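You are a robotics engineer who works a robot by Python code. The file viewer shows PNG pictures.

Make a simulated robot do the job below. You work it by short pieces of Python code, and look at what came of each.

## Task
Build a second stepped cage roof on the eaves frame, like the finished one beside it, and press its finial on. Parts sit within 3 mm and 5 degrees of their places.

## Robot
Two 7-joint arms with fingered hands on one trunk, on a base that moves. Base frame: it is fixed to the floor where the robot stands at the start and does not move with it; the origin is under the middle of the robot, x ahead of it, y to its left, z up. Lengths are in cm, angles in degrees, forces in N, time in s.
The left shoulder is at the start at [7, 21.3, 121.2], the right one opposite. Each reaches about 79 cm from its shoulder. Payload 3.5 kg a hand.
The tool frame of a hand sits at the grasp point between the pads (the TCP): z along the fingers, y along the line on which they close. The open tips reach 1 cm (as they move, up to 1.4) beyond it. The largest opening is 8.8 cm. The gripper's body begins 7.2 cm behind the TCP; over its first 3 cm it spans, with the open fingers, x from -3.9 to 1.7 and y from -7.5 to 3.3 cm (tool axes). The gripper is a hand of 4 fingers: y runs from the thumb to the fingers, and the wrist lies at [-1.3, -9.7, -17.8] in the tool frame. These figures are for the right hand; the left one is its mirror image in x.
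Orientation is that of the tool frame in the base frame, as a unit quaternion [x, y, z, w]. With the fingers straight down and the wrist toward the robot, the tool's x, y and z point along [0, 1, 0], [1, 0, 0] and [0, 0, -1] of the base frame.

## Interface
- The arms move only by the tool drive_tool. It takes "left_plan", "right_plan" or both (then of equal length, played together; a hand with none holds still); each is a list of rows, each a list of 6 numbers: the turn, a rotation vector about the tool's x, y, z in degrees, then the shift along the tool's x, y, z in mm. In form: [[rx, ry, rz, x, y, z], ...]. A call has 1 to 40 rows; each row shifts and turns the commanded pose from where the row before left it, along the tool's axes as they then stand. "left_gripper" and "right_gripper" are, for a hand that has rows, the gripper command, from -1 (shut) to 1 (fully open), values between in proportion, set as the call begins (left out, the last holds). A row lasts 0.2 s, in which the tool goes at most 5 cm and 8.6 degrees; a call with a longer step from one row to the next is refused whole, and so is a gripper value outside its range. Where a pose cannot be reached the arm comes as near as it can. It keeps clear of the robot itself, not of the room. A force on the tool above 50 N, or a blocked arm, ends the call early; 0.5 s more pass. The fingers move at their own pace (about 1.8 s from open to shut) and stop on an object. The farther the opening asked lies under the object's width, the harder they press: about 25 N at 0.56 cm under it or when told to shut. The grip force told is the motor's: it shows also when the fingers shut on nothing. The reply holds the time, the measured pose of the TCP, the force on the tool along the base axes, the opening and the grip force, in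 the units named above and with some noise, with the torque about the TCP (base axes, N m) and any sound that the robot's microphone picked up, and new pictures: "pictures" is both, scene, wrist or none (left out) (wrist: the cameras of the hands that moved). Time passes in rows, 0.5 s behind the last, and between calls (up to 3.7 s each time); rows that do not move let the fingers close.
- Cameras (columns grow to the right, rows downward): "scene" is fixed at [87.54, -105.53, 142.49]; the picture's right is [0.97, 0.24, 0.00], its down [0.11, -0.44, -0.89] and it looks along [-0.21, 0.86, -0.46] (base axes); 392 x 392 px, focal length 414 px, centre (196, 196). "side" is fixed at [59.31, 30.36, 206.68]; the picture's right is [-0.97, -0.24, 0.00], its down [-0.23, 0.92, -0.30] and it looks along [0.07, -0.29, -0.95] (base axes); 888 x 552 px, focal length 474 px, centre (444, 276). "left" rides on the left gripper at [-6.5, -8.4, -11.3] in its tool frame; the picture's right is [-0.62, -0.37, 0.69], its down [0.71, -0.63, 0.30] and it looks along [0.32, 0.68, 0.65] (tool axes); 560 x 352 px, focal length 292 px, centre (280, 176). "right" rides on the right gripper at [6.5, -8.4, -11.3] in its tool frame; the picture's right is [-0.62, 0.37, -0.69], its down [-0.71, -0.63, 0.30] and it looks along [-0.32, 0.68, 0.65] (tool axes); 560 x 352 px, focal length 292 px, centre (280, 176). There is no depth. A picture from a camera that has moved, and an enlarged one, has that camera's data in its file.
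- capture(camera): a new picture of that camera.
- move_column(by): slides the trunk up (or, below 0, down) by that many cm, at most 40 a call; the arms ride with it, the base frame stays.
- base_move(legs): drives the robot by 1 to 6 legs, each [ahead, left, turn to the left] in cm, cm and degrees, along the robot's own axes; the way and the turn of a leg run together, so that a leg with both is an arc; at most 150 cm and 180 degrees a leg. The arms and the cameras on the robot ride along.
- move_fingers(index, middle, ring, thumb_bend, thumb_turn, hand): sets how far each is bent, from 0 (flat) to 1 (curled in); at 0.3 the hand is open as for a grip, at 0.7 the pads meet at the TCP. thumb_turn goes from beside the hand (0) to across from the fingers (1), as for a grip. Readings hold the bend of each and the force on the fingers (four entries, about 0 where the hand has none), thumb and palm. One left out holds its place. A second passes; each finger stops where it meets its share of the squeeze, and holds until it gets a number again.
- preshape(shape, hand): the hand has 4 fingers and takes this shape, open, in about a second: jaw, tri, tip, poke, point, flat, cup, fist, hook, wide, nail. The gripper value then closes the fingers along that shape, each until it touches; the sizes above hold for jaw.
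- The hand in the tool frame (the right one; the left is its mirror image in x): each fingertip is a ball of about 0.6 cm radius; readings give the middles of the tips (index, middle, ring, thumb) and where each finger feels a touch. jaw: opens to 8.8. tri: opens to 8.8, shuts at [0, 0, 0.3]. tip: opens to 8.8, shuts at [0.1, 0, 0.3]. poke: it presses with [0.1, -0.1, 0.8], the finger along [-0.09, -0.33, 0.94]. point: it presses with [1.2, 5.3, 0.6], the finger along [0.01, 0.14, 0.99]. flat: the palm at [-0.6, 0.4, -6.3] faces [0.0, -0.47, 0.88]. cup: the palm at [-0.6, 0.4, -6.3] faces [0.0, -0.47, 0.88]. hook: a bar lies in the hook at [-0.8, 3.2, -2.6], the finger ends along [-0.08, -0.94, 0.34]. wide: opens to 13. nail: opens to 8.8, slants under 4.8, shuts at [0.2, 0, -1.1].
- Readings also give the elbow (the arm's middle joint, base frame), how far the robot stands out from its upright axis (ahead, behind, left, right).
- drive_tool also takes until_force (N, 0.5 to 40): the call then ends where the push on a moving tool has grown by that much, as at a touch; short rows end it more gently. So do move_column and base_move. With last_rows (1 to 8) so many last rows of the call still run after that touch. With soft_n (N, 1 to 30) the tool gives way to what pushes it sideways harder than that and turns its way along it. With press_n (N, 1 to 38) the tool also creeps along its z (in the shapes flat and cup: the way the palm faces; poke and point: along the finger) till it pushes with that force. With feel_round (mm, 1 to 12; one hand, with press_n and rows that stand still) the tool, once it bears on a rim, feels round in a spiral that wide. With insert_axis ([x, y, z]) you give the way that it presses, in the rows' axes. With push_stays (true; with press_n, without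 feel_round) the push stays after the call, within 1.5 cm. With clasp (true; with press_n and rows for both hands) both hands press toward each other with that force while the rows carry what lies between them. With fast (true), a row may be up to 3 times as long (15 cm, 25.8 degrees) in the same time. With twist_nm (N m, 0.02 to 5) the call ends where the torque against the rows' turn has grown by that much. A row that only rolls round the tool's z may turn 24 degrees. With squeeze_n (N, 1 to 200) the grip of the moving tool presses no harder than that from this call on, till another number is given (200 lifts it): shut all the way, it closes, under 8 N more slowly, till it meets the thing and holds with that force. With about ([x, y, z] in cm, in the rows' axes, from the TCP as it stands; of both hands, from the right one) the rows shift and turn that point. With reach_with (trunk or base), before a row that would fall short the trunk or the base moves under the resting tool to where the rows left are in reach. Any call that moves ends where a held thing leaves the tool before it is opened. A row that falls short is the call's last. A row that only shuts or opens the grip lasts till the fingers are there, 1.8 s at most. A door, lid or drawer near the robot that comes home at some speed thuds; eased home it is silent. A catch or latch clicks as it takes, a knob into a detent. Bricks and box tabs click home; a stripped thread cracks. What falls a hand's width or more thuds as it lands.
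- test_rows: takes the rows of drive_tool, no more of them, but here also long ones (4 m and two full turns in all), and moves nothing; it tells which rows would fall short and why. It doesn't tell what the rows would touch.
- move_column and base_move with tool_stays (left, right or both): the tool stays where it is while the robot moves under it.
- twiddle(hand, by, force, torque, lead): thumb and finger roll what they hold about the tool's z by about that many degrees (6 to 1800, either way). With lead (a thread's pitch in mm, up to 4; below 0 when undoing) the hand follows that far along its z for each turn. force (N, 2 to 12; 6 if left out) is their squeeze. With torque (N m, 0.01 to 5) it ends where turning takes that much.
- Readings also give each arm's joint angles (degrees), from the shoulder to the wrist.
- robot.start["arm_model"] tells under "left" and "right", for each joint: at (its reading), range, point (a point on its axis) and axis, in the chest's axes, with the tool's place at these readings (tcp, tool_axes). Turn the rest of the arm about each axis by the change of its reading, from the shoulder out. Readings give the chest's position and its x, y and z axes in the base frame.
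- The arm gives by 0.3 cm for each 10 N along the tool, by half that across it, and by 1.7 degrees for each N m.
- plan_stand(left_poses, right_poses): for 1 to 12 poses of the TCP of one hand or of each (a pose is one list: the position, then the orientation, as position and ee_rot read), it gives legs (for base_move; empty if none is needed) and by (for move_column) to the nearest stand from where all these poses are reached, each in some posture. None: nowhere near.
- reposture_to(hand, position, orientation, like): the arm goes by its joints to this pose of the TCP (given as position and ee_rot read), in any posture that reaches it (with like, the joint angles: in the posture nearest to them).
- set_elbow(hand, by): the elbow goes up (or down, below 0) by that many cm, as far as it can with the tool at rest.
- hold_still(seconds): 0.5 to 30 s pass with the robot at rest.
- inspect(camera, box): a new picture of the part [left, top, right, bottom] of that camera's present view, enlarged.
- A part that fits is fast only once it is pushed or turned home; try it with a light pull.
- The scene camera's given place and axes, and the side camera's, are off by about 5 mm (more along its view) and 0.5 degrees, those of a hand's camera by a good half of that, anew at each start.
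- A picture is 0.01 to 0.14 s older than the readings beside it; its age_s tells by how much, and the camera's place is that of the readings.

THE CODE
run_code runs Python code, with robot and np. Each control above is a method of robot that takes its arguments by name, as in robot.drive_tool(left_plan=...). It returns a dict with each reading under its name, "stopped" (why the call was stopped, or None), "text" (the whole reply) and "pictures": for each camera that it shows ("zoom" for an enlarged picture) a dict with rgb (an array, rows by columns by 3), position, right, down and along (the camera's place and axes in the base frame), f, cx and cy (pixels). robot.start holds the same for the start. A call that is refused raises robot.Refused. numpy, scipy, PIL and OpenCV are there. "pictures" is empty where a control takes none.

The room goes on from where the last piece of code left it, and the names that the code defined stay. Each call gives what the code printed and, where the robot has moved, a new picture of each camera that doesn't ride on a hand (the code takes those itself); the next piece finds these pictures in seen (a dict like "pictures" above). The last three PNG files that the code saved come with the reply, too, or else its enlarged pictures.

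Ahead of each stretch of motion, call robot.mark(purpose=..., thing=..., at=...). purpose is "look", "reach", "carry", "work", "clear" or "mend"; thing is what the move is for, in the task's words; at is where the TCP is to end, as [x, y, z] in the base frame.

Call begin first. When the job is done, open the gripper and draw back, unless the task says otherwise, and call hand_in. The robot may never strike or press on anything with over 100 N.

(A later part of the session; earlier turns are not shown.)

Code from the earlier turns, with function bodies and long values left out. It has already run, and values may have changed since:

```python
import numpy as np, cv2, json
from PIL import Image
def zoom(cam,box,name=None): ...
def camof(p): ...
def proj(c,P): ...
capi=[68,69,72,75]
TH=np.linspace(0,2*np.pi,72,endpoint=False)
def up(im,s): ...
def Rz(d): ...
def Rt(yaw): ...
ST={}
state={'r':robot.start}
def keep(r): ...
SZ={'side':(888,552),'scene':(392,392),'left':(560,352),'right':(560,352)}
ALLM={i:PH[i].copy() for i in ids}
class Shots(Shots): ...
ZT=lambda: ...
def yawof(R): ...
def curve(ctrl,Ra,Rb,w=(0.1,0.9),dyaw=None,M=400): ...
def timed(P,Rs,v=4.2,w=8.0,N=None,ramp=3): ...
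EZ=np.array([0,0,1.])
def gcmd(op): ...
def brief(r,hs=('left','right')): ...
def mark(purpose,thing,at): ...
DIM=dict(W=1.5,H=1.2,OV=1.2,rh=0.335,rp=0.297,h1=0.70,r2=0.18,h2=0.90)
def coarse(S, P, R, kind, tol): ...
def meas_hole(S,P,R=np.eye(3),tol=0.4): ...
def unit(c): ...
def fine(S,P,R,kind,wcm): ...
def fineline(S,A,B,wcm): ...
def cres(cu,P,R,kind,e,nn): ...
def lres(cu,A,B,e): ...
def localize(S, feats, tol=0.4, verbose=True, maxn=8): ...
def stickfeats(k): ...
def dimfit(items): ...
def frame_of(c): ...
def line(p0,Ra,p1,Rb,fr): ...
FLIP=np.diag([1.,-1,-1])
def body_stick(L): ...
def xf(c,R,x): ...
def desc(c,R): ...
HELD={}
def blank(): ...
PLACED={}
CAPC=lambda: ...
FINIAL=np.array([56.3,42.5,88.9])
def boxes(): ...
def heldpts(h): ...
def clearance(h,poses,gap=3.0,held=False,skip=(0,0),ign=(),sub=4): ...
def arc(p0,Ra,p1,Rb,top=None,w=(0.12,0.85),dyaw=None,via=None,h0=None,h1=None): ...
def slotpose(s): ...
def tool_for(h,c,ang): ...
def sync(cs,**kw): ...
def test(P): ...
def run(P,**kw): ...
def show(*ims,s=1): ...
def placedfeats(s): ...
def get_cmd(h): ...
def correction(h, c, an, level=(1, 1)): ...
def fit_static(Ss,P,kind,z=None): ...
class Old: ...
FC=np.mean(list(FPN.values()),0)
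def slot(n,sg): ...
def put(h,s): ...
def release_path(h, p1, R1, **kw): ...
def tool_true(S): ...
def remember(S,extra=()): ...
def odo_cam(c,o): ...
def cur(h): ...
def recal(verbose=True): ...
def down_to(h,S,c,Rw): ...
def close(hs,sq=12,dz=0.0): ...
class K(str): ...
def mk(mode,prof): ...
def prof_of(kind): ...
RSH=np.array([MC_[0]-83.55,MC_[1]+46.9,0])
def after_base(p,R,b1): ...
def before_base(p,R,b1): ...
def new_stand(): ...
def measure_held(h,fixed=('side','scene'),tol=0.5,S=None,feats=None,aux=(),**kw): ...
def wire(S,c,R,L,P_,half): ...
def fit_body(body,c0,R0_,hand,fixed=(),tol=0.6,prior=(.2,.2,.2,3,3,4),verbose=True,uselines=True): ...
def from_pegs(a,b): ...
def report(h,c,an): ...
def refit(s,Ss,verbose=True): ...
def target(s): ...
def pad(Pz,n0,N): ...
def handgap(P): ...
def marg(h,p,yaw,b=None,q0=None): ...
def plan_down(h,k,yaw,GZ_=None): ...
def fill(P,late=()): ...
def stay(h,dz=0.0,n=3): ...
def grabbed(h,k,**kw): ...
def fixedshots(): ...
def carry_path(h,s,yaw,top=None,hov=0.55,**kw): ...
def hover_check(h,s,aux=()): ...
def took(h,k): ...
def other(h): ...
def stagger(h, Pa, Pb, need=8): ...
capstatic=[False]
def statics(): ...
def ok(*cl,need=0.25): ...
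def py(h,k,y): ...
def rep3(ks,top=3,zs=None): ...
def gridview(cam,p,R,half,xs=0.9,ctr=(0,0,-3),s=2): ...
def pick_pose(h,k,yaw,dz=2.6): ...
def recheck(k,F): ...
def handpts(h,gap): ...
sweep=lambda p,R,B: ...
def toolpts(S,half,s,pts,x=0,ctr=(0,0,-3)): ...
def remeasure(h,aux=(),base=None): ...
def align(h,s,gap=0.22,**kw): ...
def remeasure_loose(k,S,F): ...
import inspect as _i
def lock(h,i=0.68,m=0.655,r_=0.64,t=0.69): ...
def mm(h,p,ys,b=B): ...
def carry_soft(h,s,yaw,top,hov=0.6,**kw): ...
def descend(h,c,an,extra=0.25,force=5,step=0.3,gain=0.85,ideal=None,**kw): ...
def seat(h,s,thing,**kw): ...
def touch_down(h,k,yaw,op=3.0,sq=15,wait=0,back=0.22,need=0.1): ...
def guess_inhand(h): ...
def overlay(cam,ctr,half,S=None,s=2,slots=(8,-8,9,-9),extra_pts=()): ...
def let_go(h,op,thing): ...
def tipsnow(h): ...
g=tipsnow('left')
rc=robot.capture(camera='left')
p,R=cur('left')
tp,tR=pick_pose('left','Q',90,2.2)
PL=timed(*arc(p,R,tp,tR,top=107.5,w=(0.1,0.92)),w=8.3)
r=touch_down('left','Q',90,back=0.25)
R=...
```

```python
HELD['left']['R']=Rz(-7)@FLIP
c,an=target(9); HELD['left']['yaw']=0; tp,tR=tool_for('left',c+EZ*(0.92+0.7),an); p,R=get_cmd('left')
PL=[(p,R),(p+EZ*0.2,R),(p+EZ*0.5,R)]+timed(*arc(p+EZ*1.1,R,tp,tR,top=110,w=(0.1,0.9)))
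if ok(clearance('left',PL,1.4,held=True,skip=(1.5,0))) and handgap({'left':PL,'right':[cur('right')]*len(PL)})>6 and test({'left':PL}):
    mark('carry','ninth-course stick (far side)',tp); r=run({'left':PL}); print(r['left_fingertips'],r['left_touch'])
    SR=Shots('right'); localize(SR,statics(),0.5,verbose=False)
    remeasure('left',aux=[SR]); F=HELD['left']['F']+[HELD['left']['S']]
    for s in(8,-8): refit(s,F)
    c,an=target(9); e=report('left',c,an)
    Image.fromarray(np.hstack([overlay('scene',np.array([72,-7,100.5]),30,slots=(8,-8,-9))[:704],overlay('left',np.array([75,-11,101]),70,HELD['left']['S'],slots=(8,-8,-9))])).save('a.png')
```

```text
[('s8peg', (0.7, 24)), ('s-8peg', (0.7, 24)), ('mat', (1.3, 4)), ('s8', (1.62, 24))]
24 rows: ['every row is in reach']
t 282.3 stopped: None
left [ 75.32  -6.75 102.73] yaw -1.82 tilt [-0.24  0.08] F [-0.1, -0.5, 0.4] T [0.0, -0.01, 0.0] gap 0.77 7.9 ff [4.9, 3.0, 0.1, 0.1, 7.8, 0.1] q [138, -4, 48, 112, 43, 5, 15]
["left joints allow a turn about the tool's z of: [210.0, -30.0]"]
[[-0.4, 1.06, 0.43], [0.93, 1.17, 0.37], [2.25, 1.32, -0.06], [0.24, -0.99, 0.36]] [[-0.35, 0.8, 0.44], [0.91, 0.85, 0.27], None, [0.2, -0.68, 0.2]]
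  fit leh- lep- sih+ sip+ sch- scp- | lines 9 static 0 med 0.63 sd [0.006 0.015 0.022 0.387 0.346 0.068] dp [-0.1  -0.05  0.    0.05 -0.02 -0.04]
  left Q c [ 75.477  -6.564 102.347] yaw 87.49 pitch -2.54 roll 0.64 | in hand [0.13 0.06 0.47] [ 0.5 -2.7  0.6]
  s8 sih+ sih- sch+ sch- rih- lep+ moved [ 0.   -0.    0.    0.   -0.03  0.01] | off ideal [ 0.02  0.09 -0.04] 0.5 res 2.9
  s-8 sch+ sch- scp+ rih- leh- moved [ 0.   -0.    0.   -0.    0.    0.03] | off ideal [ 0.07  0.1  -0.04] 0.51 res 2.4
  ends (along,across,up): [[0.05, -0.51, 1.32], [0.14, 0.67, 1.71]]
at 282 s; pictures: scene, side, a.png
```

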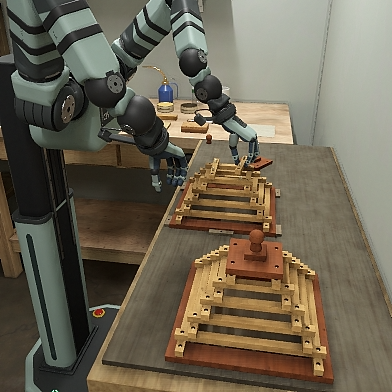

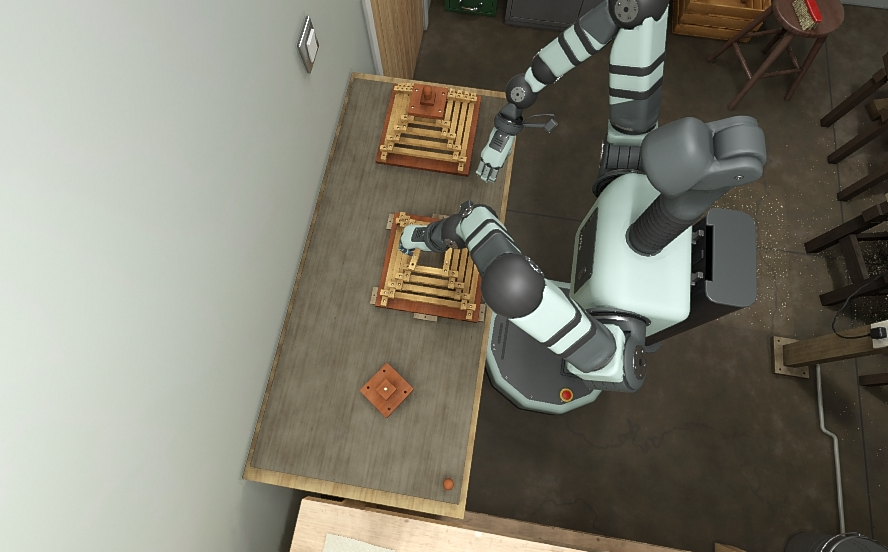

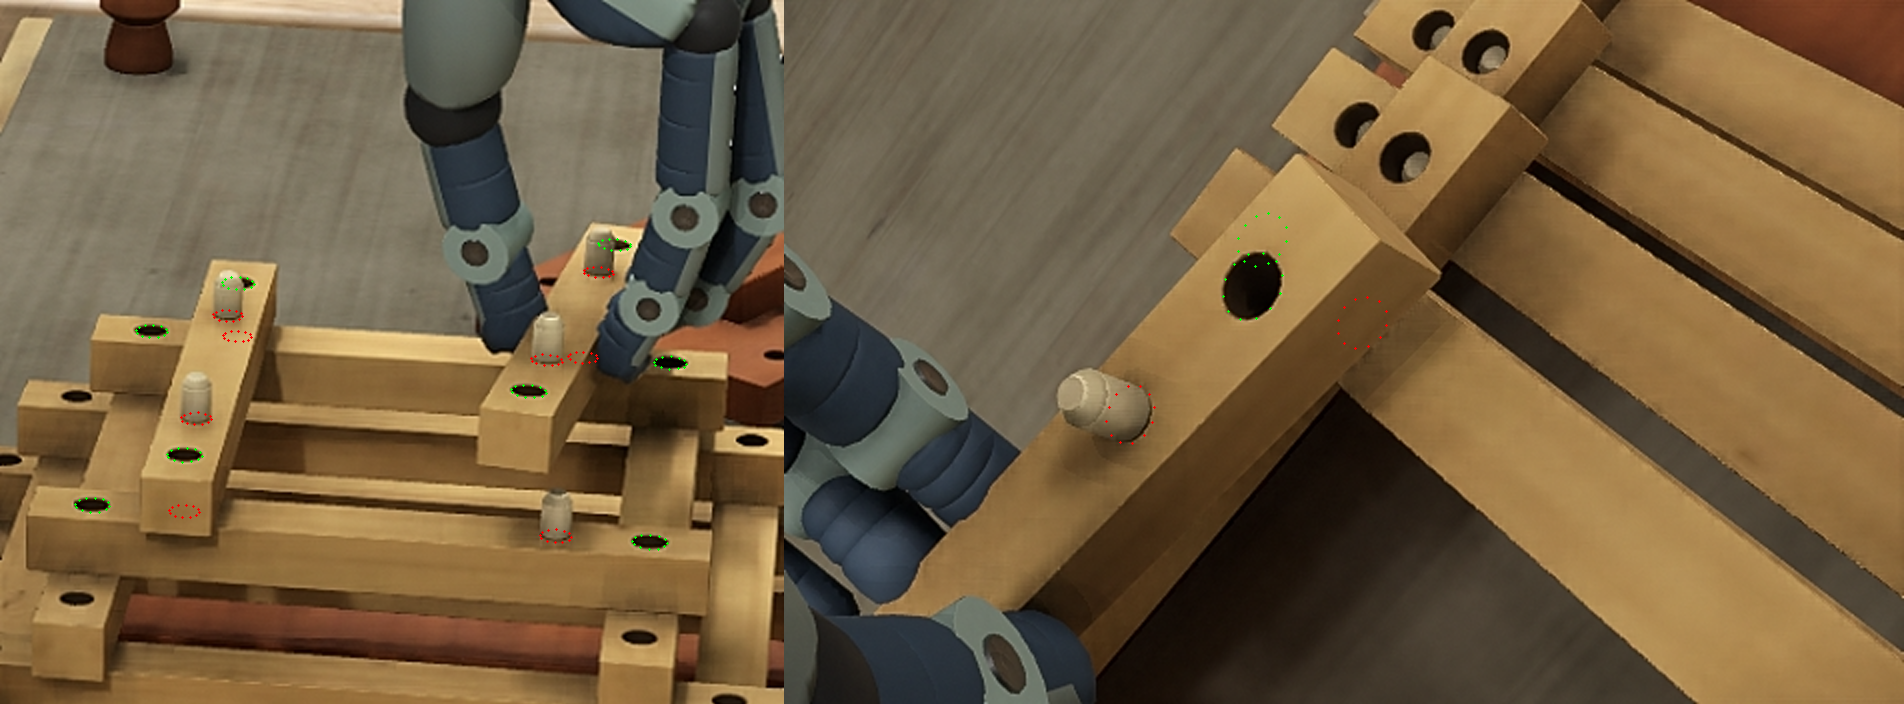

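```python
e=align('left',9,gap=0.3); blank()
```

```text
t 283.1 stopped: None
left [ 75.42  -6.84 102.66] yaw 5.23 tilt [-0.62  2.73] F [-0.2, -1.0, -0.7] T [0.01, -0.02, 0.0] gap 0.76 7.7 ff [4.8, 3.0, 0.1, 0.1, 7.9, 0.0] q [138, -9, 49, 109, 48, 1, 23]
["left joints allow a turn about the tool's z of: [210.0, -10.0]"]
[[-0.4, 1.06, 0.43], [0.93, 1.17, 0.37], [2.25, 1.32, -0.06], [0.24, -0.99, 0.36]]
  fit leh- lep- sih+ sip+ sch+ sch- scp+ scp- | lines 10 static 0 med 0.55 sd [0.004 0.005 0.005 0.075 0.321 0.048] dp [ 0.04 -0.03  0.16  0.01  0.05  0.  ]
  left Q c [ 75.591  -6.579 102.18 ] yaw 94.76 pitch 0.09 roll 0.96 | in hand [0.12 0.06 0.48] [ 0.5 -2.7  0.6]
  ends (along,across,up): [[0.07, -0.06, 1.36], [0.07, -0.01, 1.34]]
at 283 s; pictures: scene, side, v.png
```

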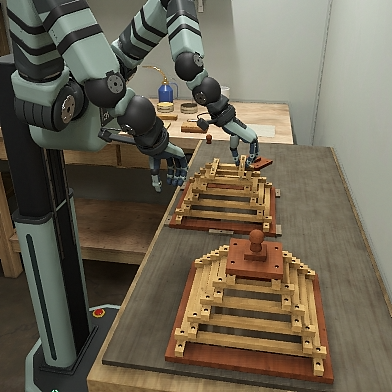

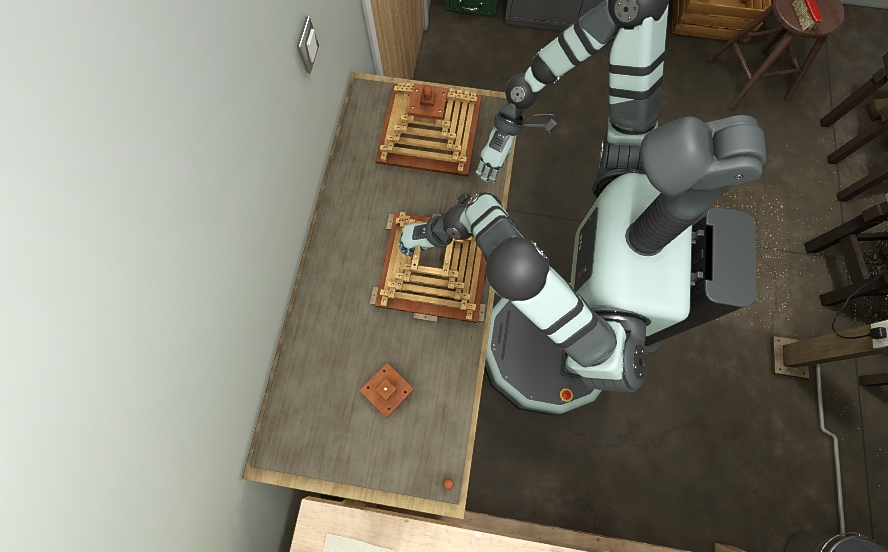

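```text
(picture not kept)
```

```python
e=seat('left',9,'ninth-course stick (far side)',force=4)
print(state['r']['left_fingertips'])
u=proj(Shots('side').c,CAPC()); a=zoom('side',[float(u[0]-74),float(u[1]-46),float(u[0]+74),float(u[1]+46)])['rgb']
show(robot.capture(camera='left')['pictures']['left']['rgb'],a)
```

```text
t 285.3 stopped: stopped in row 7 (left hand): the force on the tool changed by as much as was asked; the commanded pose now lies on the row's line, as far along as the tool got
left [ 75.39  -6.85 101.31] yaw 5.79 tilt [-0.04  2.35] F [-0.4, 0.0, 2.2] T [0.02, -0.01, 0.04] gap 0.76 8.6 ff [4.9, 3.4, 0.2, 0.1, 8.3, 0.0] q [136, -11, 48, 108, 48, 3, 25]
["left joints allow a turn about the tool's z of: [210.0, -10.0]", "stopped in row 7 (left hand): the force on the tool changed by as much as was asked; the commanded pose now lies on the row's line, as far along as the tool got"]
  fit leh- lep- sih+ sip+ sch+ sch- scp+ scp- | lines 10 static 0 med 0.67 sd [0.003 0.005 0.006 0.096 0.37  0.048] dp [-0.04 -0.    0.08  0.02 -0.05 -0.02]
  left Q c [ 75.516  -6.688 100.825] yaw 95.31 pitch 0.04 roll 0.35 | in hand [0.12 0.03 0.4 ] [ 0.4 -2.4  0.6]
  ends (along,across,up): [[-0.03, 0.07, -0.0], [-0.03, 0.03, -0.01]]
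  off ideal [-0.    0.09 -0.05]
[[-0.4, 1.06, 0.43], [0.93, 1.17, 0.37], [2.25, 1.32, -0.06], [0.24, -0.99, 0.36]]
at 285 s; pictures: scene, side, v.png
```

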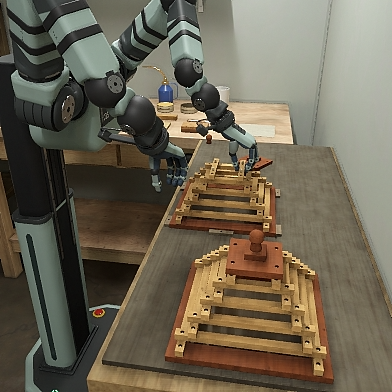

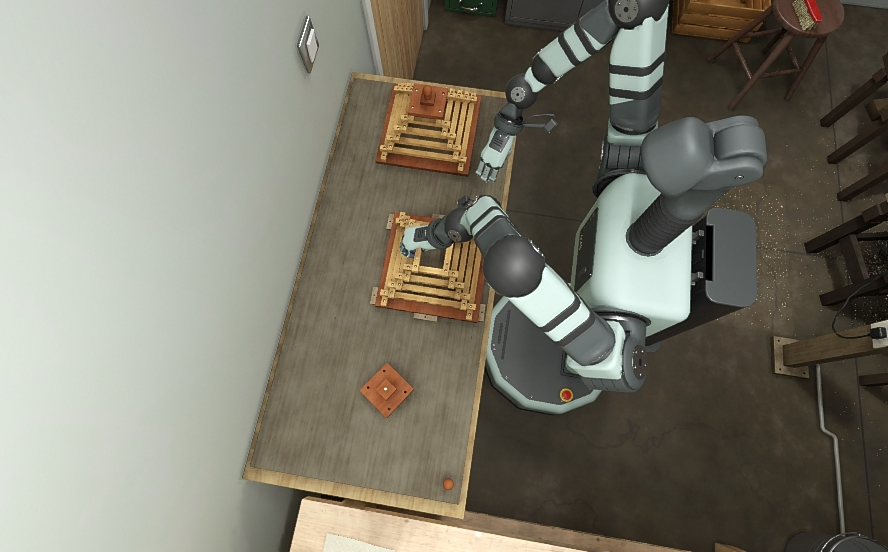

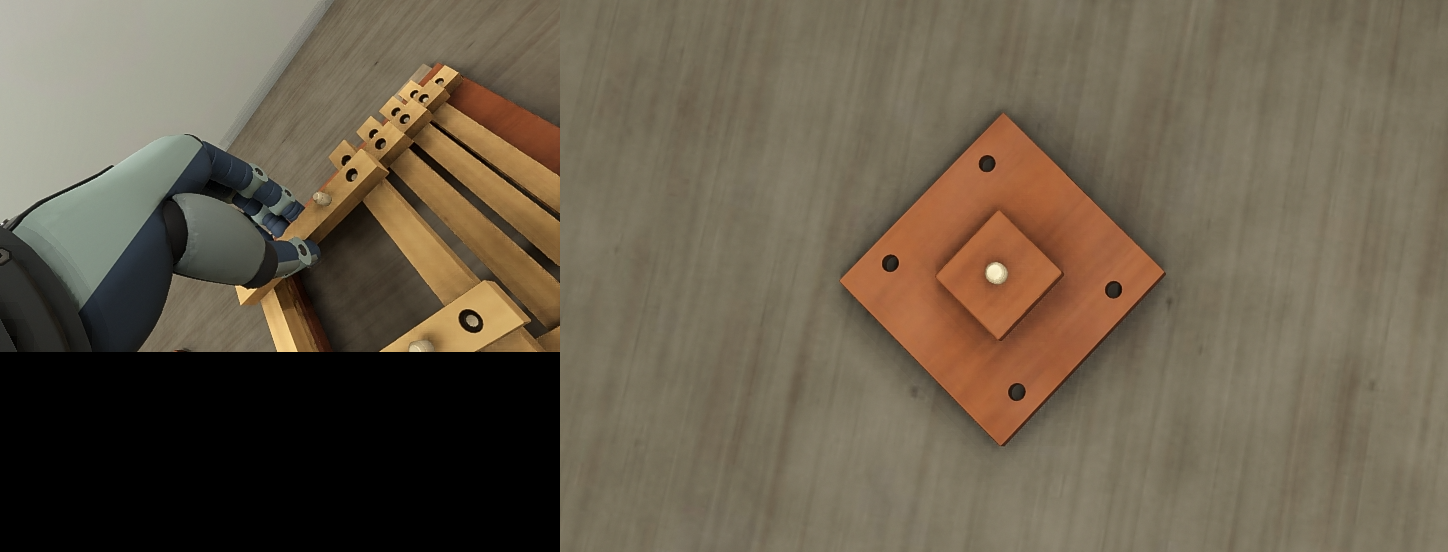

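```python
put('left',9)
F=fixedshots()
for i in capi:
    P_,cams=fit_static(F,ALLM[i],'hole',z=ZT()); print(i,cams,None if P_ is None else (P_-ALLM[i]).round(3))
    if P_ is not None: ALLM[i]=P_
cc=CAPC(); d=(ALLM[68]-ALLM[72])+(ALLM[69]-ALLM[75]); ca=np.degrees(np.arctan2(d[1],d[0])); print(cc,ca,[((ALLM[i]-cc)@Rz(ca)).round(2).tolist() for i in capi])
def wire(cam,ctr,half,segs,S=None,s=2):
    S=S or Shots(cam); u=proj(S.c,ctr); W,H=SZ[cam]; w=half*W/H
    z=robot.inspect(camera=cam,box=[float(u[0]-w),float(u[1]-half),float(u[0]+w),float(u[1]+half)])['pictures']['zoom']; c=S.fix(camof(z)); v=up(z['rgb'],s).copy()
    for q in segs:
        uu=proj(c,q)*s; cv2.circle(v,(int(round(uu[0])),int(round(uu[1]))),1,(0,255,0),-1)
    return v,c
def sq(c,R,hw,z,n=8): return [c+R@np.array([a,b,z]) for t in np.linspace(-hw,hw,n) for a,b in((t,hw),(t,-hw),(hw,t),(-hw,t))]
def circ(c,R,r,z,n=16): return [c+R@np.array([r*np.cos(a),r*np.sin(a),z]) for a in np.arange(n)*2*np.pi/n]
def cappts(c,R): return sq(c,R,4.7,0)+sq(c,R,4.7,-1.2,2)+sq(c,R,1.8,0,2)+sq(c,R,1.8,1.2,5)+circ(c,R,.33,1.2)+circ(c,R,.2,2.4,8)
a,_=wire('side',cc,34,cappts(cc,Rz(ca)),s=1); b,_=wire('scene',cc,25,cappts(cc,Rz(ca)))
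Image.fromarray(a).save('a.png'); Image.fromarray(b).save('b.png')
a,cs_=wire('side',FINIAL+EZ*2,15,[FINIAL],s=1); b,cc_=wire('scene',FINIAL+EZ*2,12,[FINIAL]); M=np.array([83.55,-46.9,FC[2]])+RSH; b2,cm_=wire('scene',M+EZ*14.5,22,[M+EZ*13.2])
Image.fromarray(np.hstack([np.pad(a[:,200:690],((0,232),(0,0),(0,0))),b,b2])).save('c.png'); print(FINIAL,M)
```

```text
68 ['side', 'scene'] [ 0.068  0.039 -0.001]
69 ['side', 'scene'] [ 0.072  0.035 -0.   ]
72 ['side', 'scene'] [0.076 0.046 0.009]
75 ['side'] [ 0.079  0.041 -0.001]
[75.26274352 26.20912284 90.07159977] -29.357171939244015 [[3.6, -2.7, -0.0], [3.6, 2.7, -0.0], [-3.6, -2.7, 0.01], [-3.6, 2.7, -0.0]]
[56.3 42.5 88.9] [ 83.69199349 -46.83226293  90.07363961]
at 285 s; pictures: a.png, b.png
```

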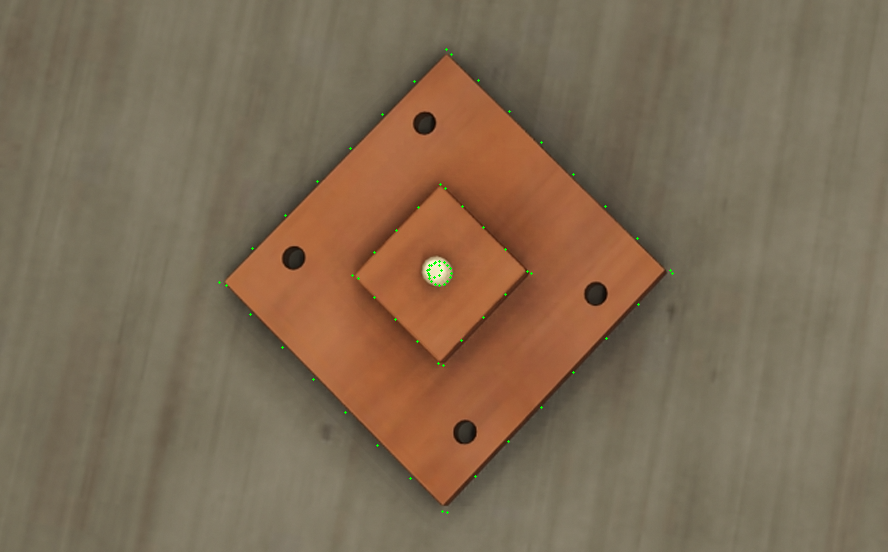

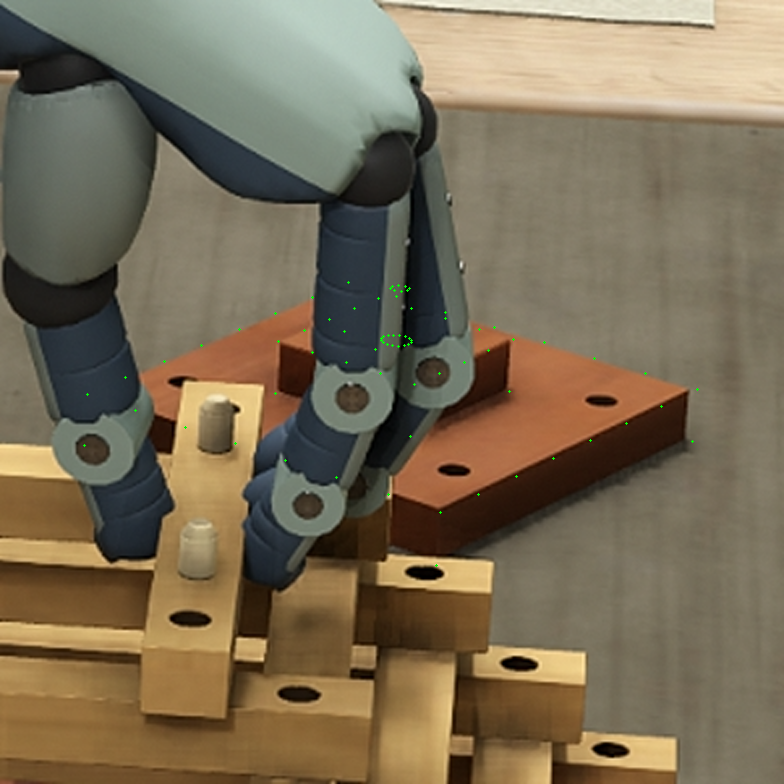

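```python
Image.fromarray(a).save('a.png'); Image.fromarray(b).save('b.png'); Image.fromarray(b2).save('c.png')
```

```text
at 285 s; pictures: a.png, b.png, c.png
```

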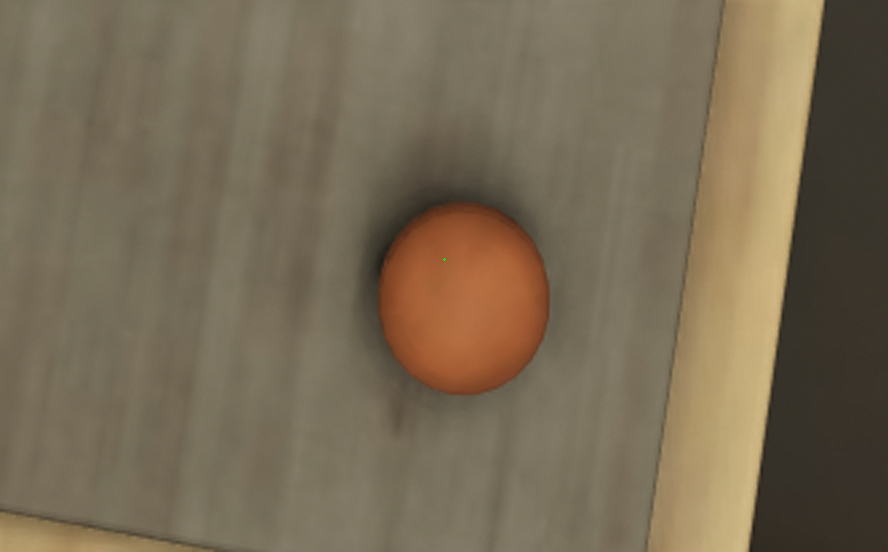

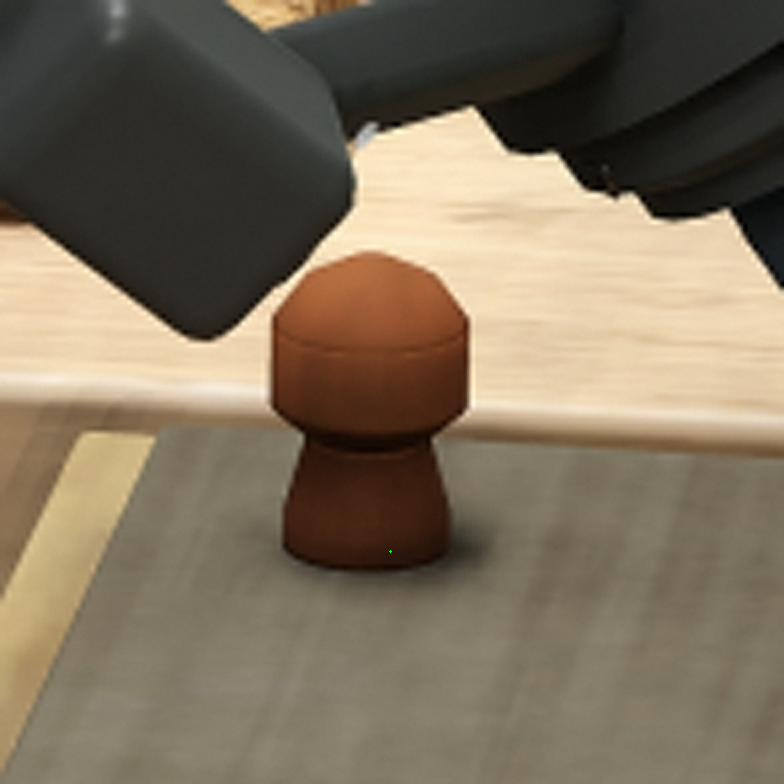

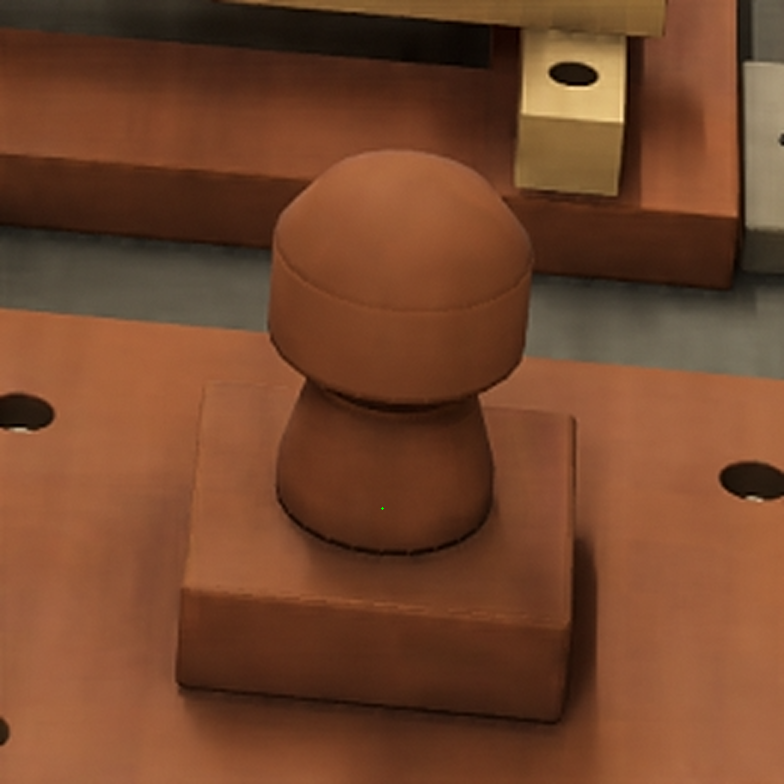

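```python
def let_go(h,op,thing,n=4):
    p,R=get_cmd(h); mark('clear',thing,p)
    r=keep(robot.drive_tool(**{h+'_plan':[[0]*6]*n,h+'_gripper':gcmd(op)})); brief(r,[h]); print(r[h+'_fingertips'],r.get(h+'_touch')); return r
CAPA=ca; Rc=Rt(CAPA); CAPG=cc+EZ*1.2-Rc[:,0]*0.2   # tool point for the boss (boss top level)
tp=CAPG+EZ*2.4; p,R=cur('left')
PL=timed(*arc(p,R,tp,Rc,top=107.5,w=(0.15,0.9)))
good=ok(clearance('left',PL,5.2),clearance('left',PL[:4],3.0)) and test({'left':PL})
print(clearance('left',[(tp,Rc),(CAPG+EZ*0.3,Rc)],5.2,ign=('cap',)))
if good:
    r=let_go('left',5.2,'ninth-course stick (far side)')
    if r['left_finger_gap']>2.2 and not r.get('left_touch'):
        p,R=get_cmd('left'); PL=timed(*arc(p,R,tp,Rc,top=107.5,w=(0.15,0.9)))
        mark('reach','cap',CAPG); r=run({'left':PL}); print(r['left_fingertips'],r['left_bend'])
        show(robot.capture(camera='left')['pictures']['left']['rgb'],s=2)
```

```text
[('s8', (1.57, 1)), ('capboss', (1.62, 13)), ('s9', (1.74, 1)), ('s7', (1.96, 1))] [('s9', (0.65, 1)), ('s9peg', (1.03, 1)), ('s8', (1.58, 1)), ('s7', (1.9, 1))]
13 rows: ['every row is in reach']
[('capboss', (0.68, 1)), ('mat', (1.4, 1)), ('cappeg', (2.2, 1))]
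t 287.7 stopped: None
left [ 75.25  -6.91 101.14] yaw 5.8 tilt [-0.21  2.34] F [-0.1, 0.2, 0.1] T [0.02, 0.02, -0.03] gap 5.27 0.0 ff [0.0, 0.0, 0.1, 0.0, 0.1, 0.0] q [136, -11, 48, 109, 48, 3, 25]
["left joints allow a turn about the tool's z of: [210.0, -10.0]"]
[[-0.45, 3.23, 0.24], [0.89, 3.21, 0.34], [2.39, 3.29, -0.01], [0.04, -3.34, 0.32]] None
t 291.3 stopped: None
left [75.26 25.94 93.97] yaw -29.2 tilt [ 0.06 -0.1 ] F [0.1, 0.7, 0.6] T [-0.04, 0.03, -0.02] gap 5.27 0.0 ff [0.0, 0.1, 0.0, 0.0, 0.1, 0.1] q [134, 54, 12, 106, 9, -7, -77]
["left joints allow a turn about the tool's z of: [190.0, -270.0]"]
[[-0.45, 3.23, 0.24], [0.89, 3.21, 0.34], [2.39, 3.29, -0.01], [0.04, -3.34, 0.32]] [0.47, 0.46, 0.46, 0.46, 0.99]
at 291 s; pictures: scene, side, v.png
```

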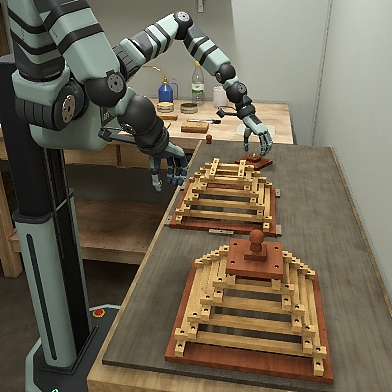

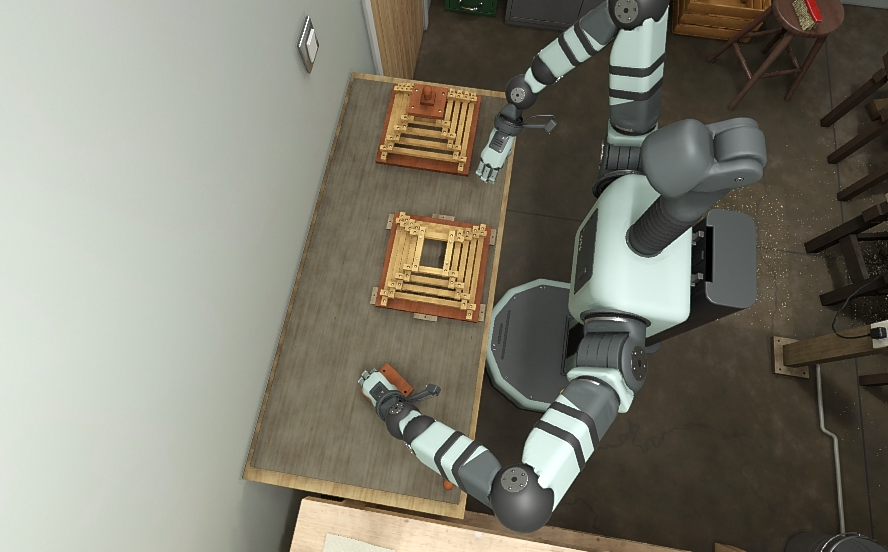

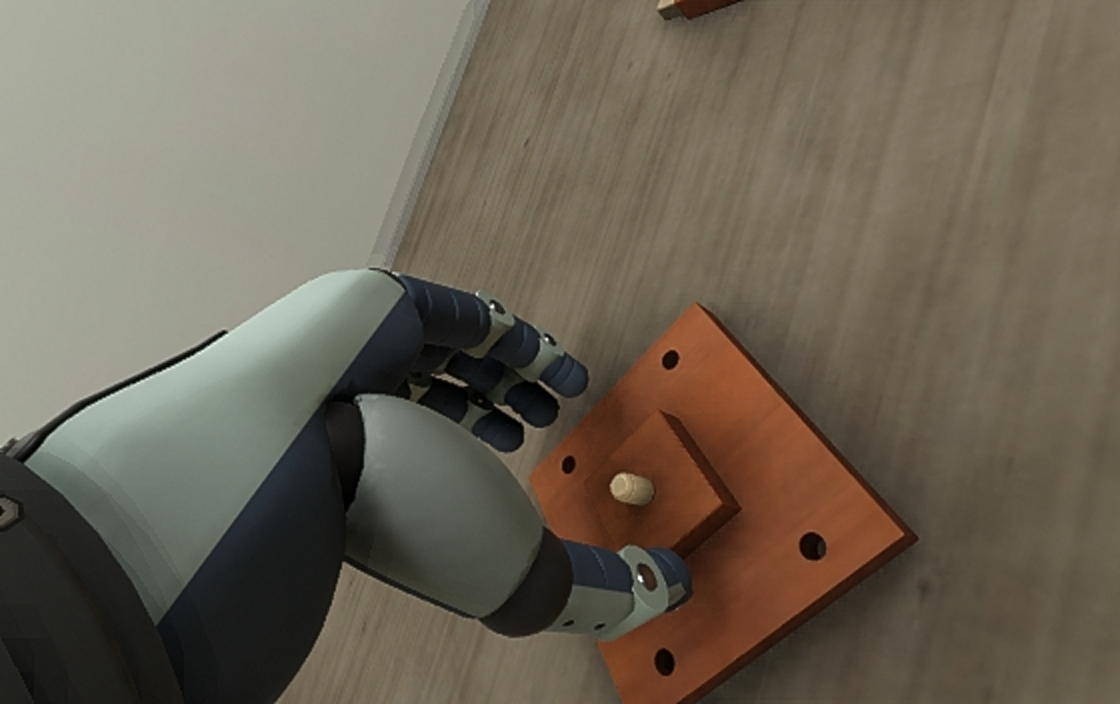

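```python
F=fixedshots(); SR=Shots('right'); localize(SR,statics(),0.5)
for n in range(1,10):
    for s in(n,-n): refit(s,F+[SR]); 
S=Shots('left'); localize(S,statics(),0.5); remember(S); print(tool_true(S)[0].round(2),CAPG.round(2),yawof(tool_true(S)[1]))
pts=circ(cc,Rz(ca),.35,1.2)+circ(cc,Rz(ca),.35,2.1)+circ(cc,Rz(ca),.22,2.4,8)+sq(cc,Rz(ca),1.8,1.2,5)
a,cz=wire('left',cc+EZ*1.7,30,pts,S=S); Image.fromarray(a).save('a.png')
b,_=wire('scene',FC+EZ*6,62,[]); Image.fromarray(b).save('b.png')
```

```text
Traceback (most recent call last):
  File "code25", line 39, in localize
    m=coarse(S,P,np.eye(3),kind,tol)
  File "code25", line 8, in coarse
    q,nn=sil(c,P,prof_of(kind),R); s=min(1,40/k)
         ~~~^^^^^^^^^^^^^^^^^^^^^
  File "code11", line 14, in sil
    u=np.vstack([proj(c,circ(P,r,R,z)) for r,z in prof]); return resample(u[ConvexHull(u).vertices],n)
                        ~~~~^^^^^^^^^
  File "code169", line 14, in circ
    def circ(c,R,r,z,n=16): return [c+R@np.array([r*np.cos(a),r*np.sin(a),z]) for a in np.arange(n)*2*np.pi/n]
                                        ~~~~~~~~^^^^^^^^^^^^^^^^^^^^^^^^^^^^^
ValueError: setting an array element with a sequence. The requested array has an inhomogeneous shape after 1 dimensions. The detected shape was (3,) + inhomogeneous part.
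at 291 s; pictures: 3733_zoom.png
```

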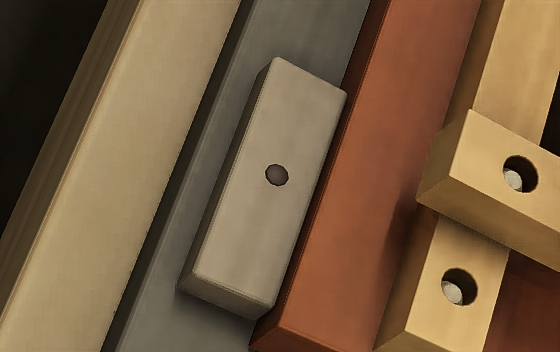

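```python
import linecache,re
defs={}
for k in list(linecache.cache):
    if k.startswith('code'):
        for i,l in enumerate(linecache.cache[k][2]):
            m=re.match(r'(?:def (\w+)\(|(\w+)=lambda)',l)
            if m: defs.setdefault(m.group(1) or m.group(2),[]).append((k,i))
for nm in('circ','sq','wire','overlay','cappts','let_go','tipsnow','carry_soft'): print(nm,defs.get(nm))
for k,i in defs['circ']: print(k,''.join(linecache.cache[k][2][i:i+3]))
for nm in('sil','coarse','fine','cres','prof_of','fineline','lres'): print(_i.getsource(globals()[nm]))
```

```text
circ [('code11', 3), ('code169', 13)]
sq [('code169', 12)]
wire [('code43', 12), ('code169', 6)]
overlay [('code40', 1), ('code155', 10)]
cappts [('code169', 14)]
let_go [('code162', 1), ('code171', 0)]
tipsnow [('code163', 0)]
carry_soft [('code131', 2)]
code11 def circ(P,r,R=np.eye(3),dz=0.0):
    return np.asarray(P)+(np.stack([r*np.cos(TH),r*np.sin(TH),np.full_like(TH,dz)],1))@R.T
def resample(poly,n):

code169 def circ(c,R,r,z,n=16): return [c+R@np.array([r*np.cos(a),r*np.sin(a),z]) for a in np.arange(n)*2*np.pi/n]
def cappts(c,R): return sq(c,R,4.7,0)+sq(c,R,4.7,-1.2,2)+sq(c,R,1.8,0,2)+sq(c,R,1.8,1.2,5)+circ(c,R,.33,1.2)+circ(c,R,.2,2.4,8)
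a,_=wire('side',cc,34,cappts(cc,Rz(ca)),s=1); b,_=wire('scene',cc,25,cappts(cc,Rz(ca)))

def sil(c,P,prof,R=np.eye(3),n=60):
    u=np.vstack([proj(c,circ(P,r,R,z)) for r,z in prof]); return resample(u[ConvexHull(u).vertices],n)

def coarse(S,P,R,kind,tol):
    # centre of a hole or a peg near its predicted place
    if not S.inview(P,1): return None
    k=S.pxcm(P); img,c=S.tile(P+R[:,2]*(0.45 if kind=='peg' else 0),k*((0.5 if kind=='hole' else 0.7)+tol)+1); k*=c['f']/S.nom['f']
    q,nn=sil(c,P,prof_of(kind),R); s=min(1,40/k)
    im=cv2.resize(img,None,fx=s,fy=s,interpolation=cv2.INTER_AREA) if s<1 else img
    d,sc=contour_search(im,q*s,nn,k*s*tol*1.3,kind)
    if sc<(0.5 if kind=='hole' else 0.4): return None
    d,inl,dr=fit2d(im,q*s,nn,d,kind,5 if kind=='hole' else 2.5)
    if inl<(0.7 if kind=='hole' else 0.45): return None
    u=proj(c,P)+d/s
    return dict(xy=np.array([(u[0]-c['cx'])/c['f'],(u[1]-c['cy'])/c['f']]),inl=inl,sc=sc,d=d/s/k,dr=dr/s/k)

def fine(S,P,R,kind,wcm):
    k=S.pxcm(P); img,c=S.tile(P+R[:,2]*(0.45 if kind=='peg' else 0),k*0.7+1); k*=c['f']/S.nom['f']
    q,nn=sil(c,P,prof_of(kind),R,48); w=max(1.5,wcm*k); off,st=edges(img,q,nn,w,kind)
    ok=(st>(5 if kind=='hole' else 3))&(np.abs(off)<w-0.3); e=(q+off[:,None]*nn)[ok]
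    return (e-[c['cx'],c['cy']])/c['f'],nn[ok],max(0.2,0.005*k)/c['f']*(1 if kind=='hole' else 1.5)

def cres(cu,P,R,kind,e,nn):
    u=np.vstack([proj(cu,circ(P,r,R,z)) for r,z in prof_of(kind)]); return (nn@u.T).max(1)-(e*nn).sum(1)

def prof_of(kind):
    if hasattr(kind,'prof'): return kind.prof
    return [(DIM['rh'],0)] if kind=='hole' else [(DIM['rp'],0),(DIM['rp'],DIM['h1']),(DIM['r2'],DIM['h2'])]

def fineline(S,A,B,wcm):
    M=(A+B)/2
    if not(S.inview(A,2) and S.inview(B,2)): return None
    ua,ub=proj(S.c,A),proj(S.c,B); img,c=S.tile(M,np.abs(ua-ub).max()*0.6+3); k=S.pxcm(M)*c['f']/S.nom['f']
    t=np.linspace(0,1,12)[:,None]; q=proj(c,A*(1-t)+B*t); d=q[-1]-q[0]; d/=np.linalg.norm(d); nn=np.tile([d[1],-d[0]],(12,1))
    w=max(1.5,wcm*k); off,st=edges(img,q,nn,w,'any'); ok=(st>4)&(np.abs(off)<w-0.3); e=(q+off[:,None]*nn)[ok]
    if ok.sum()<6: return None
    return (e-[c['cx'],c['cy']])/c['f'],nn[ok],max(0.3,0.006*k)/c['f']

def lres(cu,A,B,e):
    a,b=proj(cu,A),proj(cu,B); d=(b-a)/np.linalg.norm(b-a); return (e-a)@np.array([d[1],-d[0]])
at 291 s; pictures: none, as the robot has not moved
```

```python
def circ(P,r,R=np.eye(3),dz=0.0):
    return np.asarray(P)+(np.stack([r*np.cos(TH),r*np.sin(TH),np.full_like(TH,dz)],1))@R.T
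def ring_(c,R,r,z,n=16): return [c+R@np.array([r*np.cos(a),r*np.sin(a),z]) for a in np.arange(n)*2*np.pi/n]
def cappts(c,R): return sq(c,R,4.6,0)+sq(c,R,4.6,-1.2,2)+sq(c,R,1.8,0,2)+sq(c,R,1.8,1.2,5)+ring_(c,R,.35,1.2)+ring_(c,R,.2,2.4,8)
F=fixedshots(); SR=Shots('right'); localize(SR,statics(),0.5)
for n in range(1,10):
    for s in(n,-n): refit(s,F+[SR]); 
S=Shots('left'); localize(S,statics(),0.5); remember(S); print(tool_true(S)[0].round(2),CAPG.round(2),yawof(tool_true(S)[1]))
pts=ring_(cc,Rz(ca),.35,1.2)+ring_(cc,Rz(ca),.35,2.1)+ring_(cc,Rz(ca),.22,2.4,8)+sq(cc,Rz(ca),1.8,1.2,5)
a,cz=wire('left',cc+EZ*1.7,30,pts,S=S); Image.fromarray(a).save('a.png')
b,_=wire('scene',FC+EZ*6,62,[]); Image.fromarray(b).save('b.png'); print(DIM)
```

```text
right dp [ 0.014 -0.023  0.09  -0.06   0.005 -0.008] {'scrnr': 0.1, 'scrr': 0.0, 'scrnl': 0.1}
  s1 sih+ sih- sch- moved [-0.03 -0.01 -0.01 -0.   -0.01 -0.07] | off ideal [ 0.01  0.02 -0.01] -0.04 res 0.7
  s-1 sih+ sih- sch- rih- moved [-0.03  0.04 -0.01  0.    0.01 -0.06] | off ideal [ 0.01  0.04 -0.02] -0.06 res 0.9
  s2 sih+ sih- sch+ sch- rih- moved [-0.07  0.02 -0.01 -0.   -0.03 -0.16] | off ideal [ 0.    0.06 -0.02] -0.05 res 1.6
  s-2 sih+ sih- sch+ sch- rih- moved [-0.07 -0.01 -0.01 -0.   -0.04 -0.11] | off ideal [-0.    0.03 -0.03] -0.02 res 1.7
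  s3 sih+ sih- sch+ sch- moved [-0.   -0.02  0.17 -0.   -1.16  0.38] | off ideal [-0.01  0.05  0.16] 0.19 res 17.4
  s-3 sih+ sih- sch- rih- moved [-0.    0.07 -0.03  0.   -0.03  0.28] | off ideal [-0.    0.06 -0.03] 0.11 res 1.7
  s4 sih+ sih- sch+ sch- rih- moved [-0.03  0.16 -0.04 -0.    0.01  0.19] | off ideal [-0.    0.09 -0.04] -0.05 res 4.1
  s-4 sih+ sih- sch+ sch- rih- moved [ 0.11  0.15 -0.04 -0.    0.01  0.31] | off ideal [ 0.03  0.09 -0.04] -0.06 res 3.9
  s5 sih+ sih- sch- moved [-0.02  0.07 -0.04  0.    0.01 -0.32] | off ideal [-0.02  0.12 -0.04] 0.1 res 2.0
  s-5 sih+ sih- sch- rih- moved [-0.02  0.2  -0.02 -0.    0.01  0.04] | off ideal [-0.01  0.13 -0.03] 0.07 res 4.9
  s6 sih+ sih- sch+ sch- rih- moved [ 0.02  0.12 -0.03  0.    0.06 -0.18] | off ideal [ 0.    0.12 -0.04] 0.17 res 3.1
  s-6 sih- sch+ sch- rih- moved [-0.    0.22 -0.02  0.   -0.23  0.11] | off ideal [ 0.03  0.07 -0.02] -0.28 res 5.6
  s7 sih+ sih- sch- moved [-0.01 -0.01 -0.01  0.   -0.    0.19] | off ideal [ 0.01  0.16 -0.05] 0.27 res 0.4
  s-7 sih+ sih- sch- rih- moved [-0.01 -0.07 -0.    0.   -0.11  0.1 ] | off ideal [ 0.02  0.07 -0.06] 0.21 res 1.8
  s8 sih+ sih- sch+ sch- rih- moved [-0.05 -0.01 -0.    0.    0.02 -0.02] | off ideal [-0.03  0.09 -0.04] 0.48 res 1.2
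  s-8 sih+ sih- sch+ sch- rih- moved [-0.05 -0.   -0.    0.    0.02 -0.09] | off ideal [ 0.02  0.09 -0.05] 0.41 res 1.5
  s9 sih+ sih- sip+ sip- sch+ sch- scp+ scp- rih+ rip- moved [-0.03 -0.    0.   -0.   -0.01 -0.23] | off ideal [-0.03  0.09 -0.05] 0.35 res 0.8
  s-9 sih+ sih- sip+ sip- sch- scp+ scp- rih+ rih- rip+ rip- moved [-0.05 -0.    0.    0.    0.01 -0.08] | off ideal [-0.01  0.04 -0.04] 0.22 res 1.1
left dp [0. 0. 0. 0. 0. 0.] {}
[75.13 25.87 94.03] [75.16 26.03 91.27] -29.156335703220716
{'W': 1.385, 'H': 1.15, 'OV': 1.19, 'rh': 0.333, 'rp': 0.292, 'h1': 0.73, 'r2': 0.176, 'h2': 0.915}
at 291 s; pictures: a.png, b.png
```

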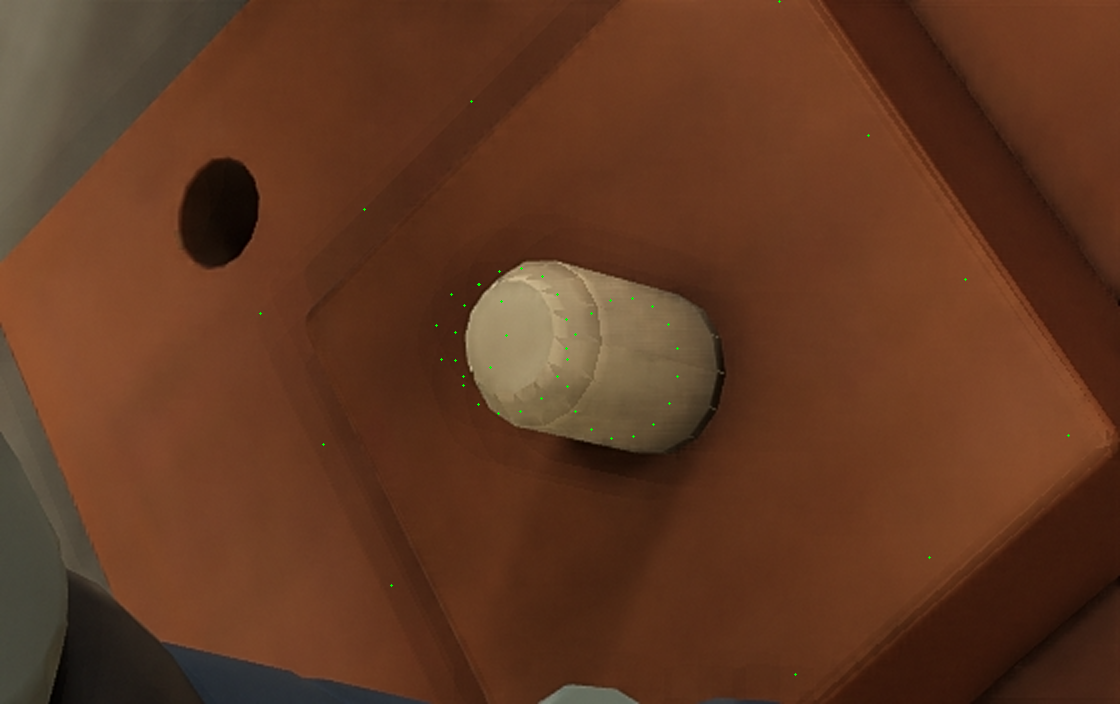

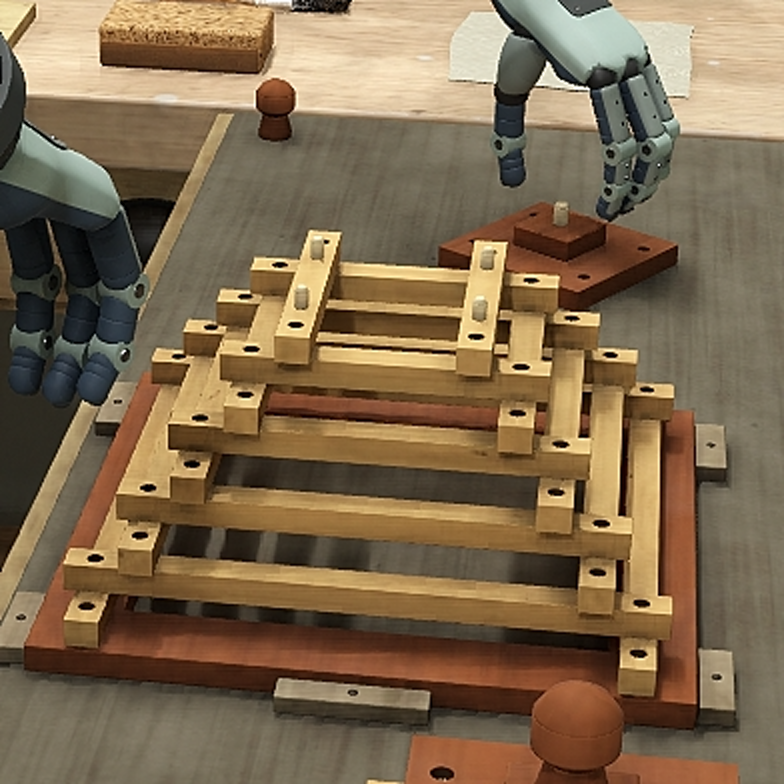

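```python
ci,ai=slotpose(3); PLACED[3]=(ci+np.array([0,0.05,-0.03]),Rz(ai),19.8); refit(3,[F[0]])
capstatic[0]=True
S=Shots('left'); localize(S,statics(),0.6); remember(S); print(tool_true(S)[0].round(2),CAPG.round(2),yawof(tool_true(S)[1]))
pts=ring_(cc,Rz(ca),.39,1.2)+ring_(cc,Rz(ca),.39,2.2)+ring_(cc,Rz(ca),.25,2.4,8)+sq(cc,Rz(ca),1.8,1.2,5)
a,cz=wire('left',cc+EZ*1.7,30,pts,S=S); Image.fromarray(a).save('a.png')
b,_=wire('scene',cc+EZ*1.7,10,pts); Image.fromarray(b).save('b.png')
```

```text
s3 sih+ sih- moved [ 0.01  0.   -0.    0.   -0.01  0.07] | off ideal [ 0.01  0.05 -0.03] 0.07 res 0.2
left dp [-0.194  0.015  0.173  0.024  0.04   0.049] {'cap72': 0.6, 'cap75': 0.5, 'cap68': 0.5, 'cap69': 0.2}
[75.38 25.94 94.04] [75.16 26.03 91.27] -29.217079138218775
at 291 s; pictures: a.png, b.png
```

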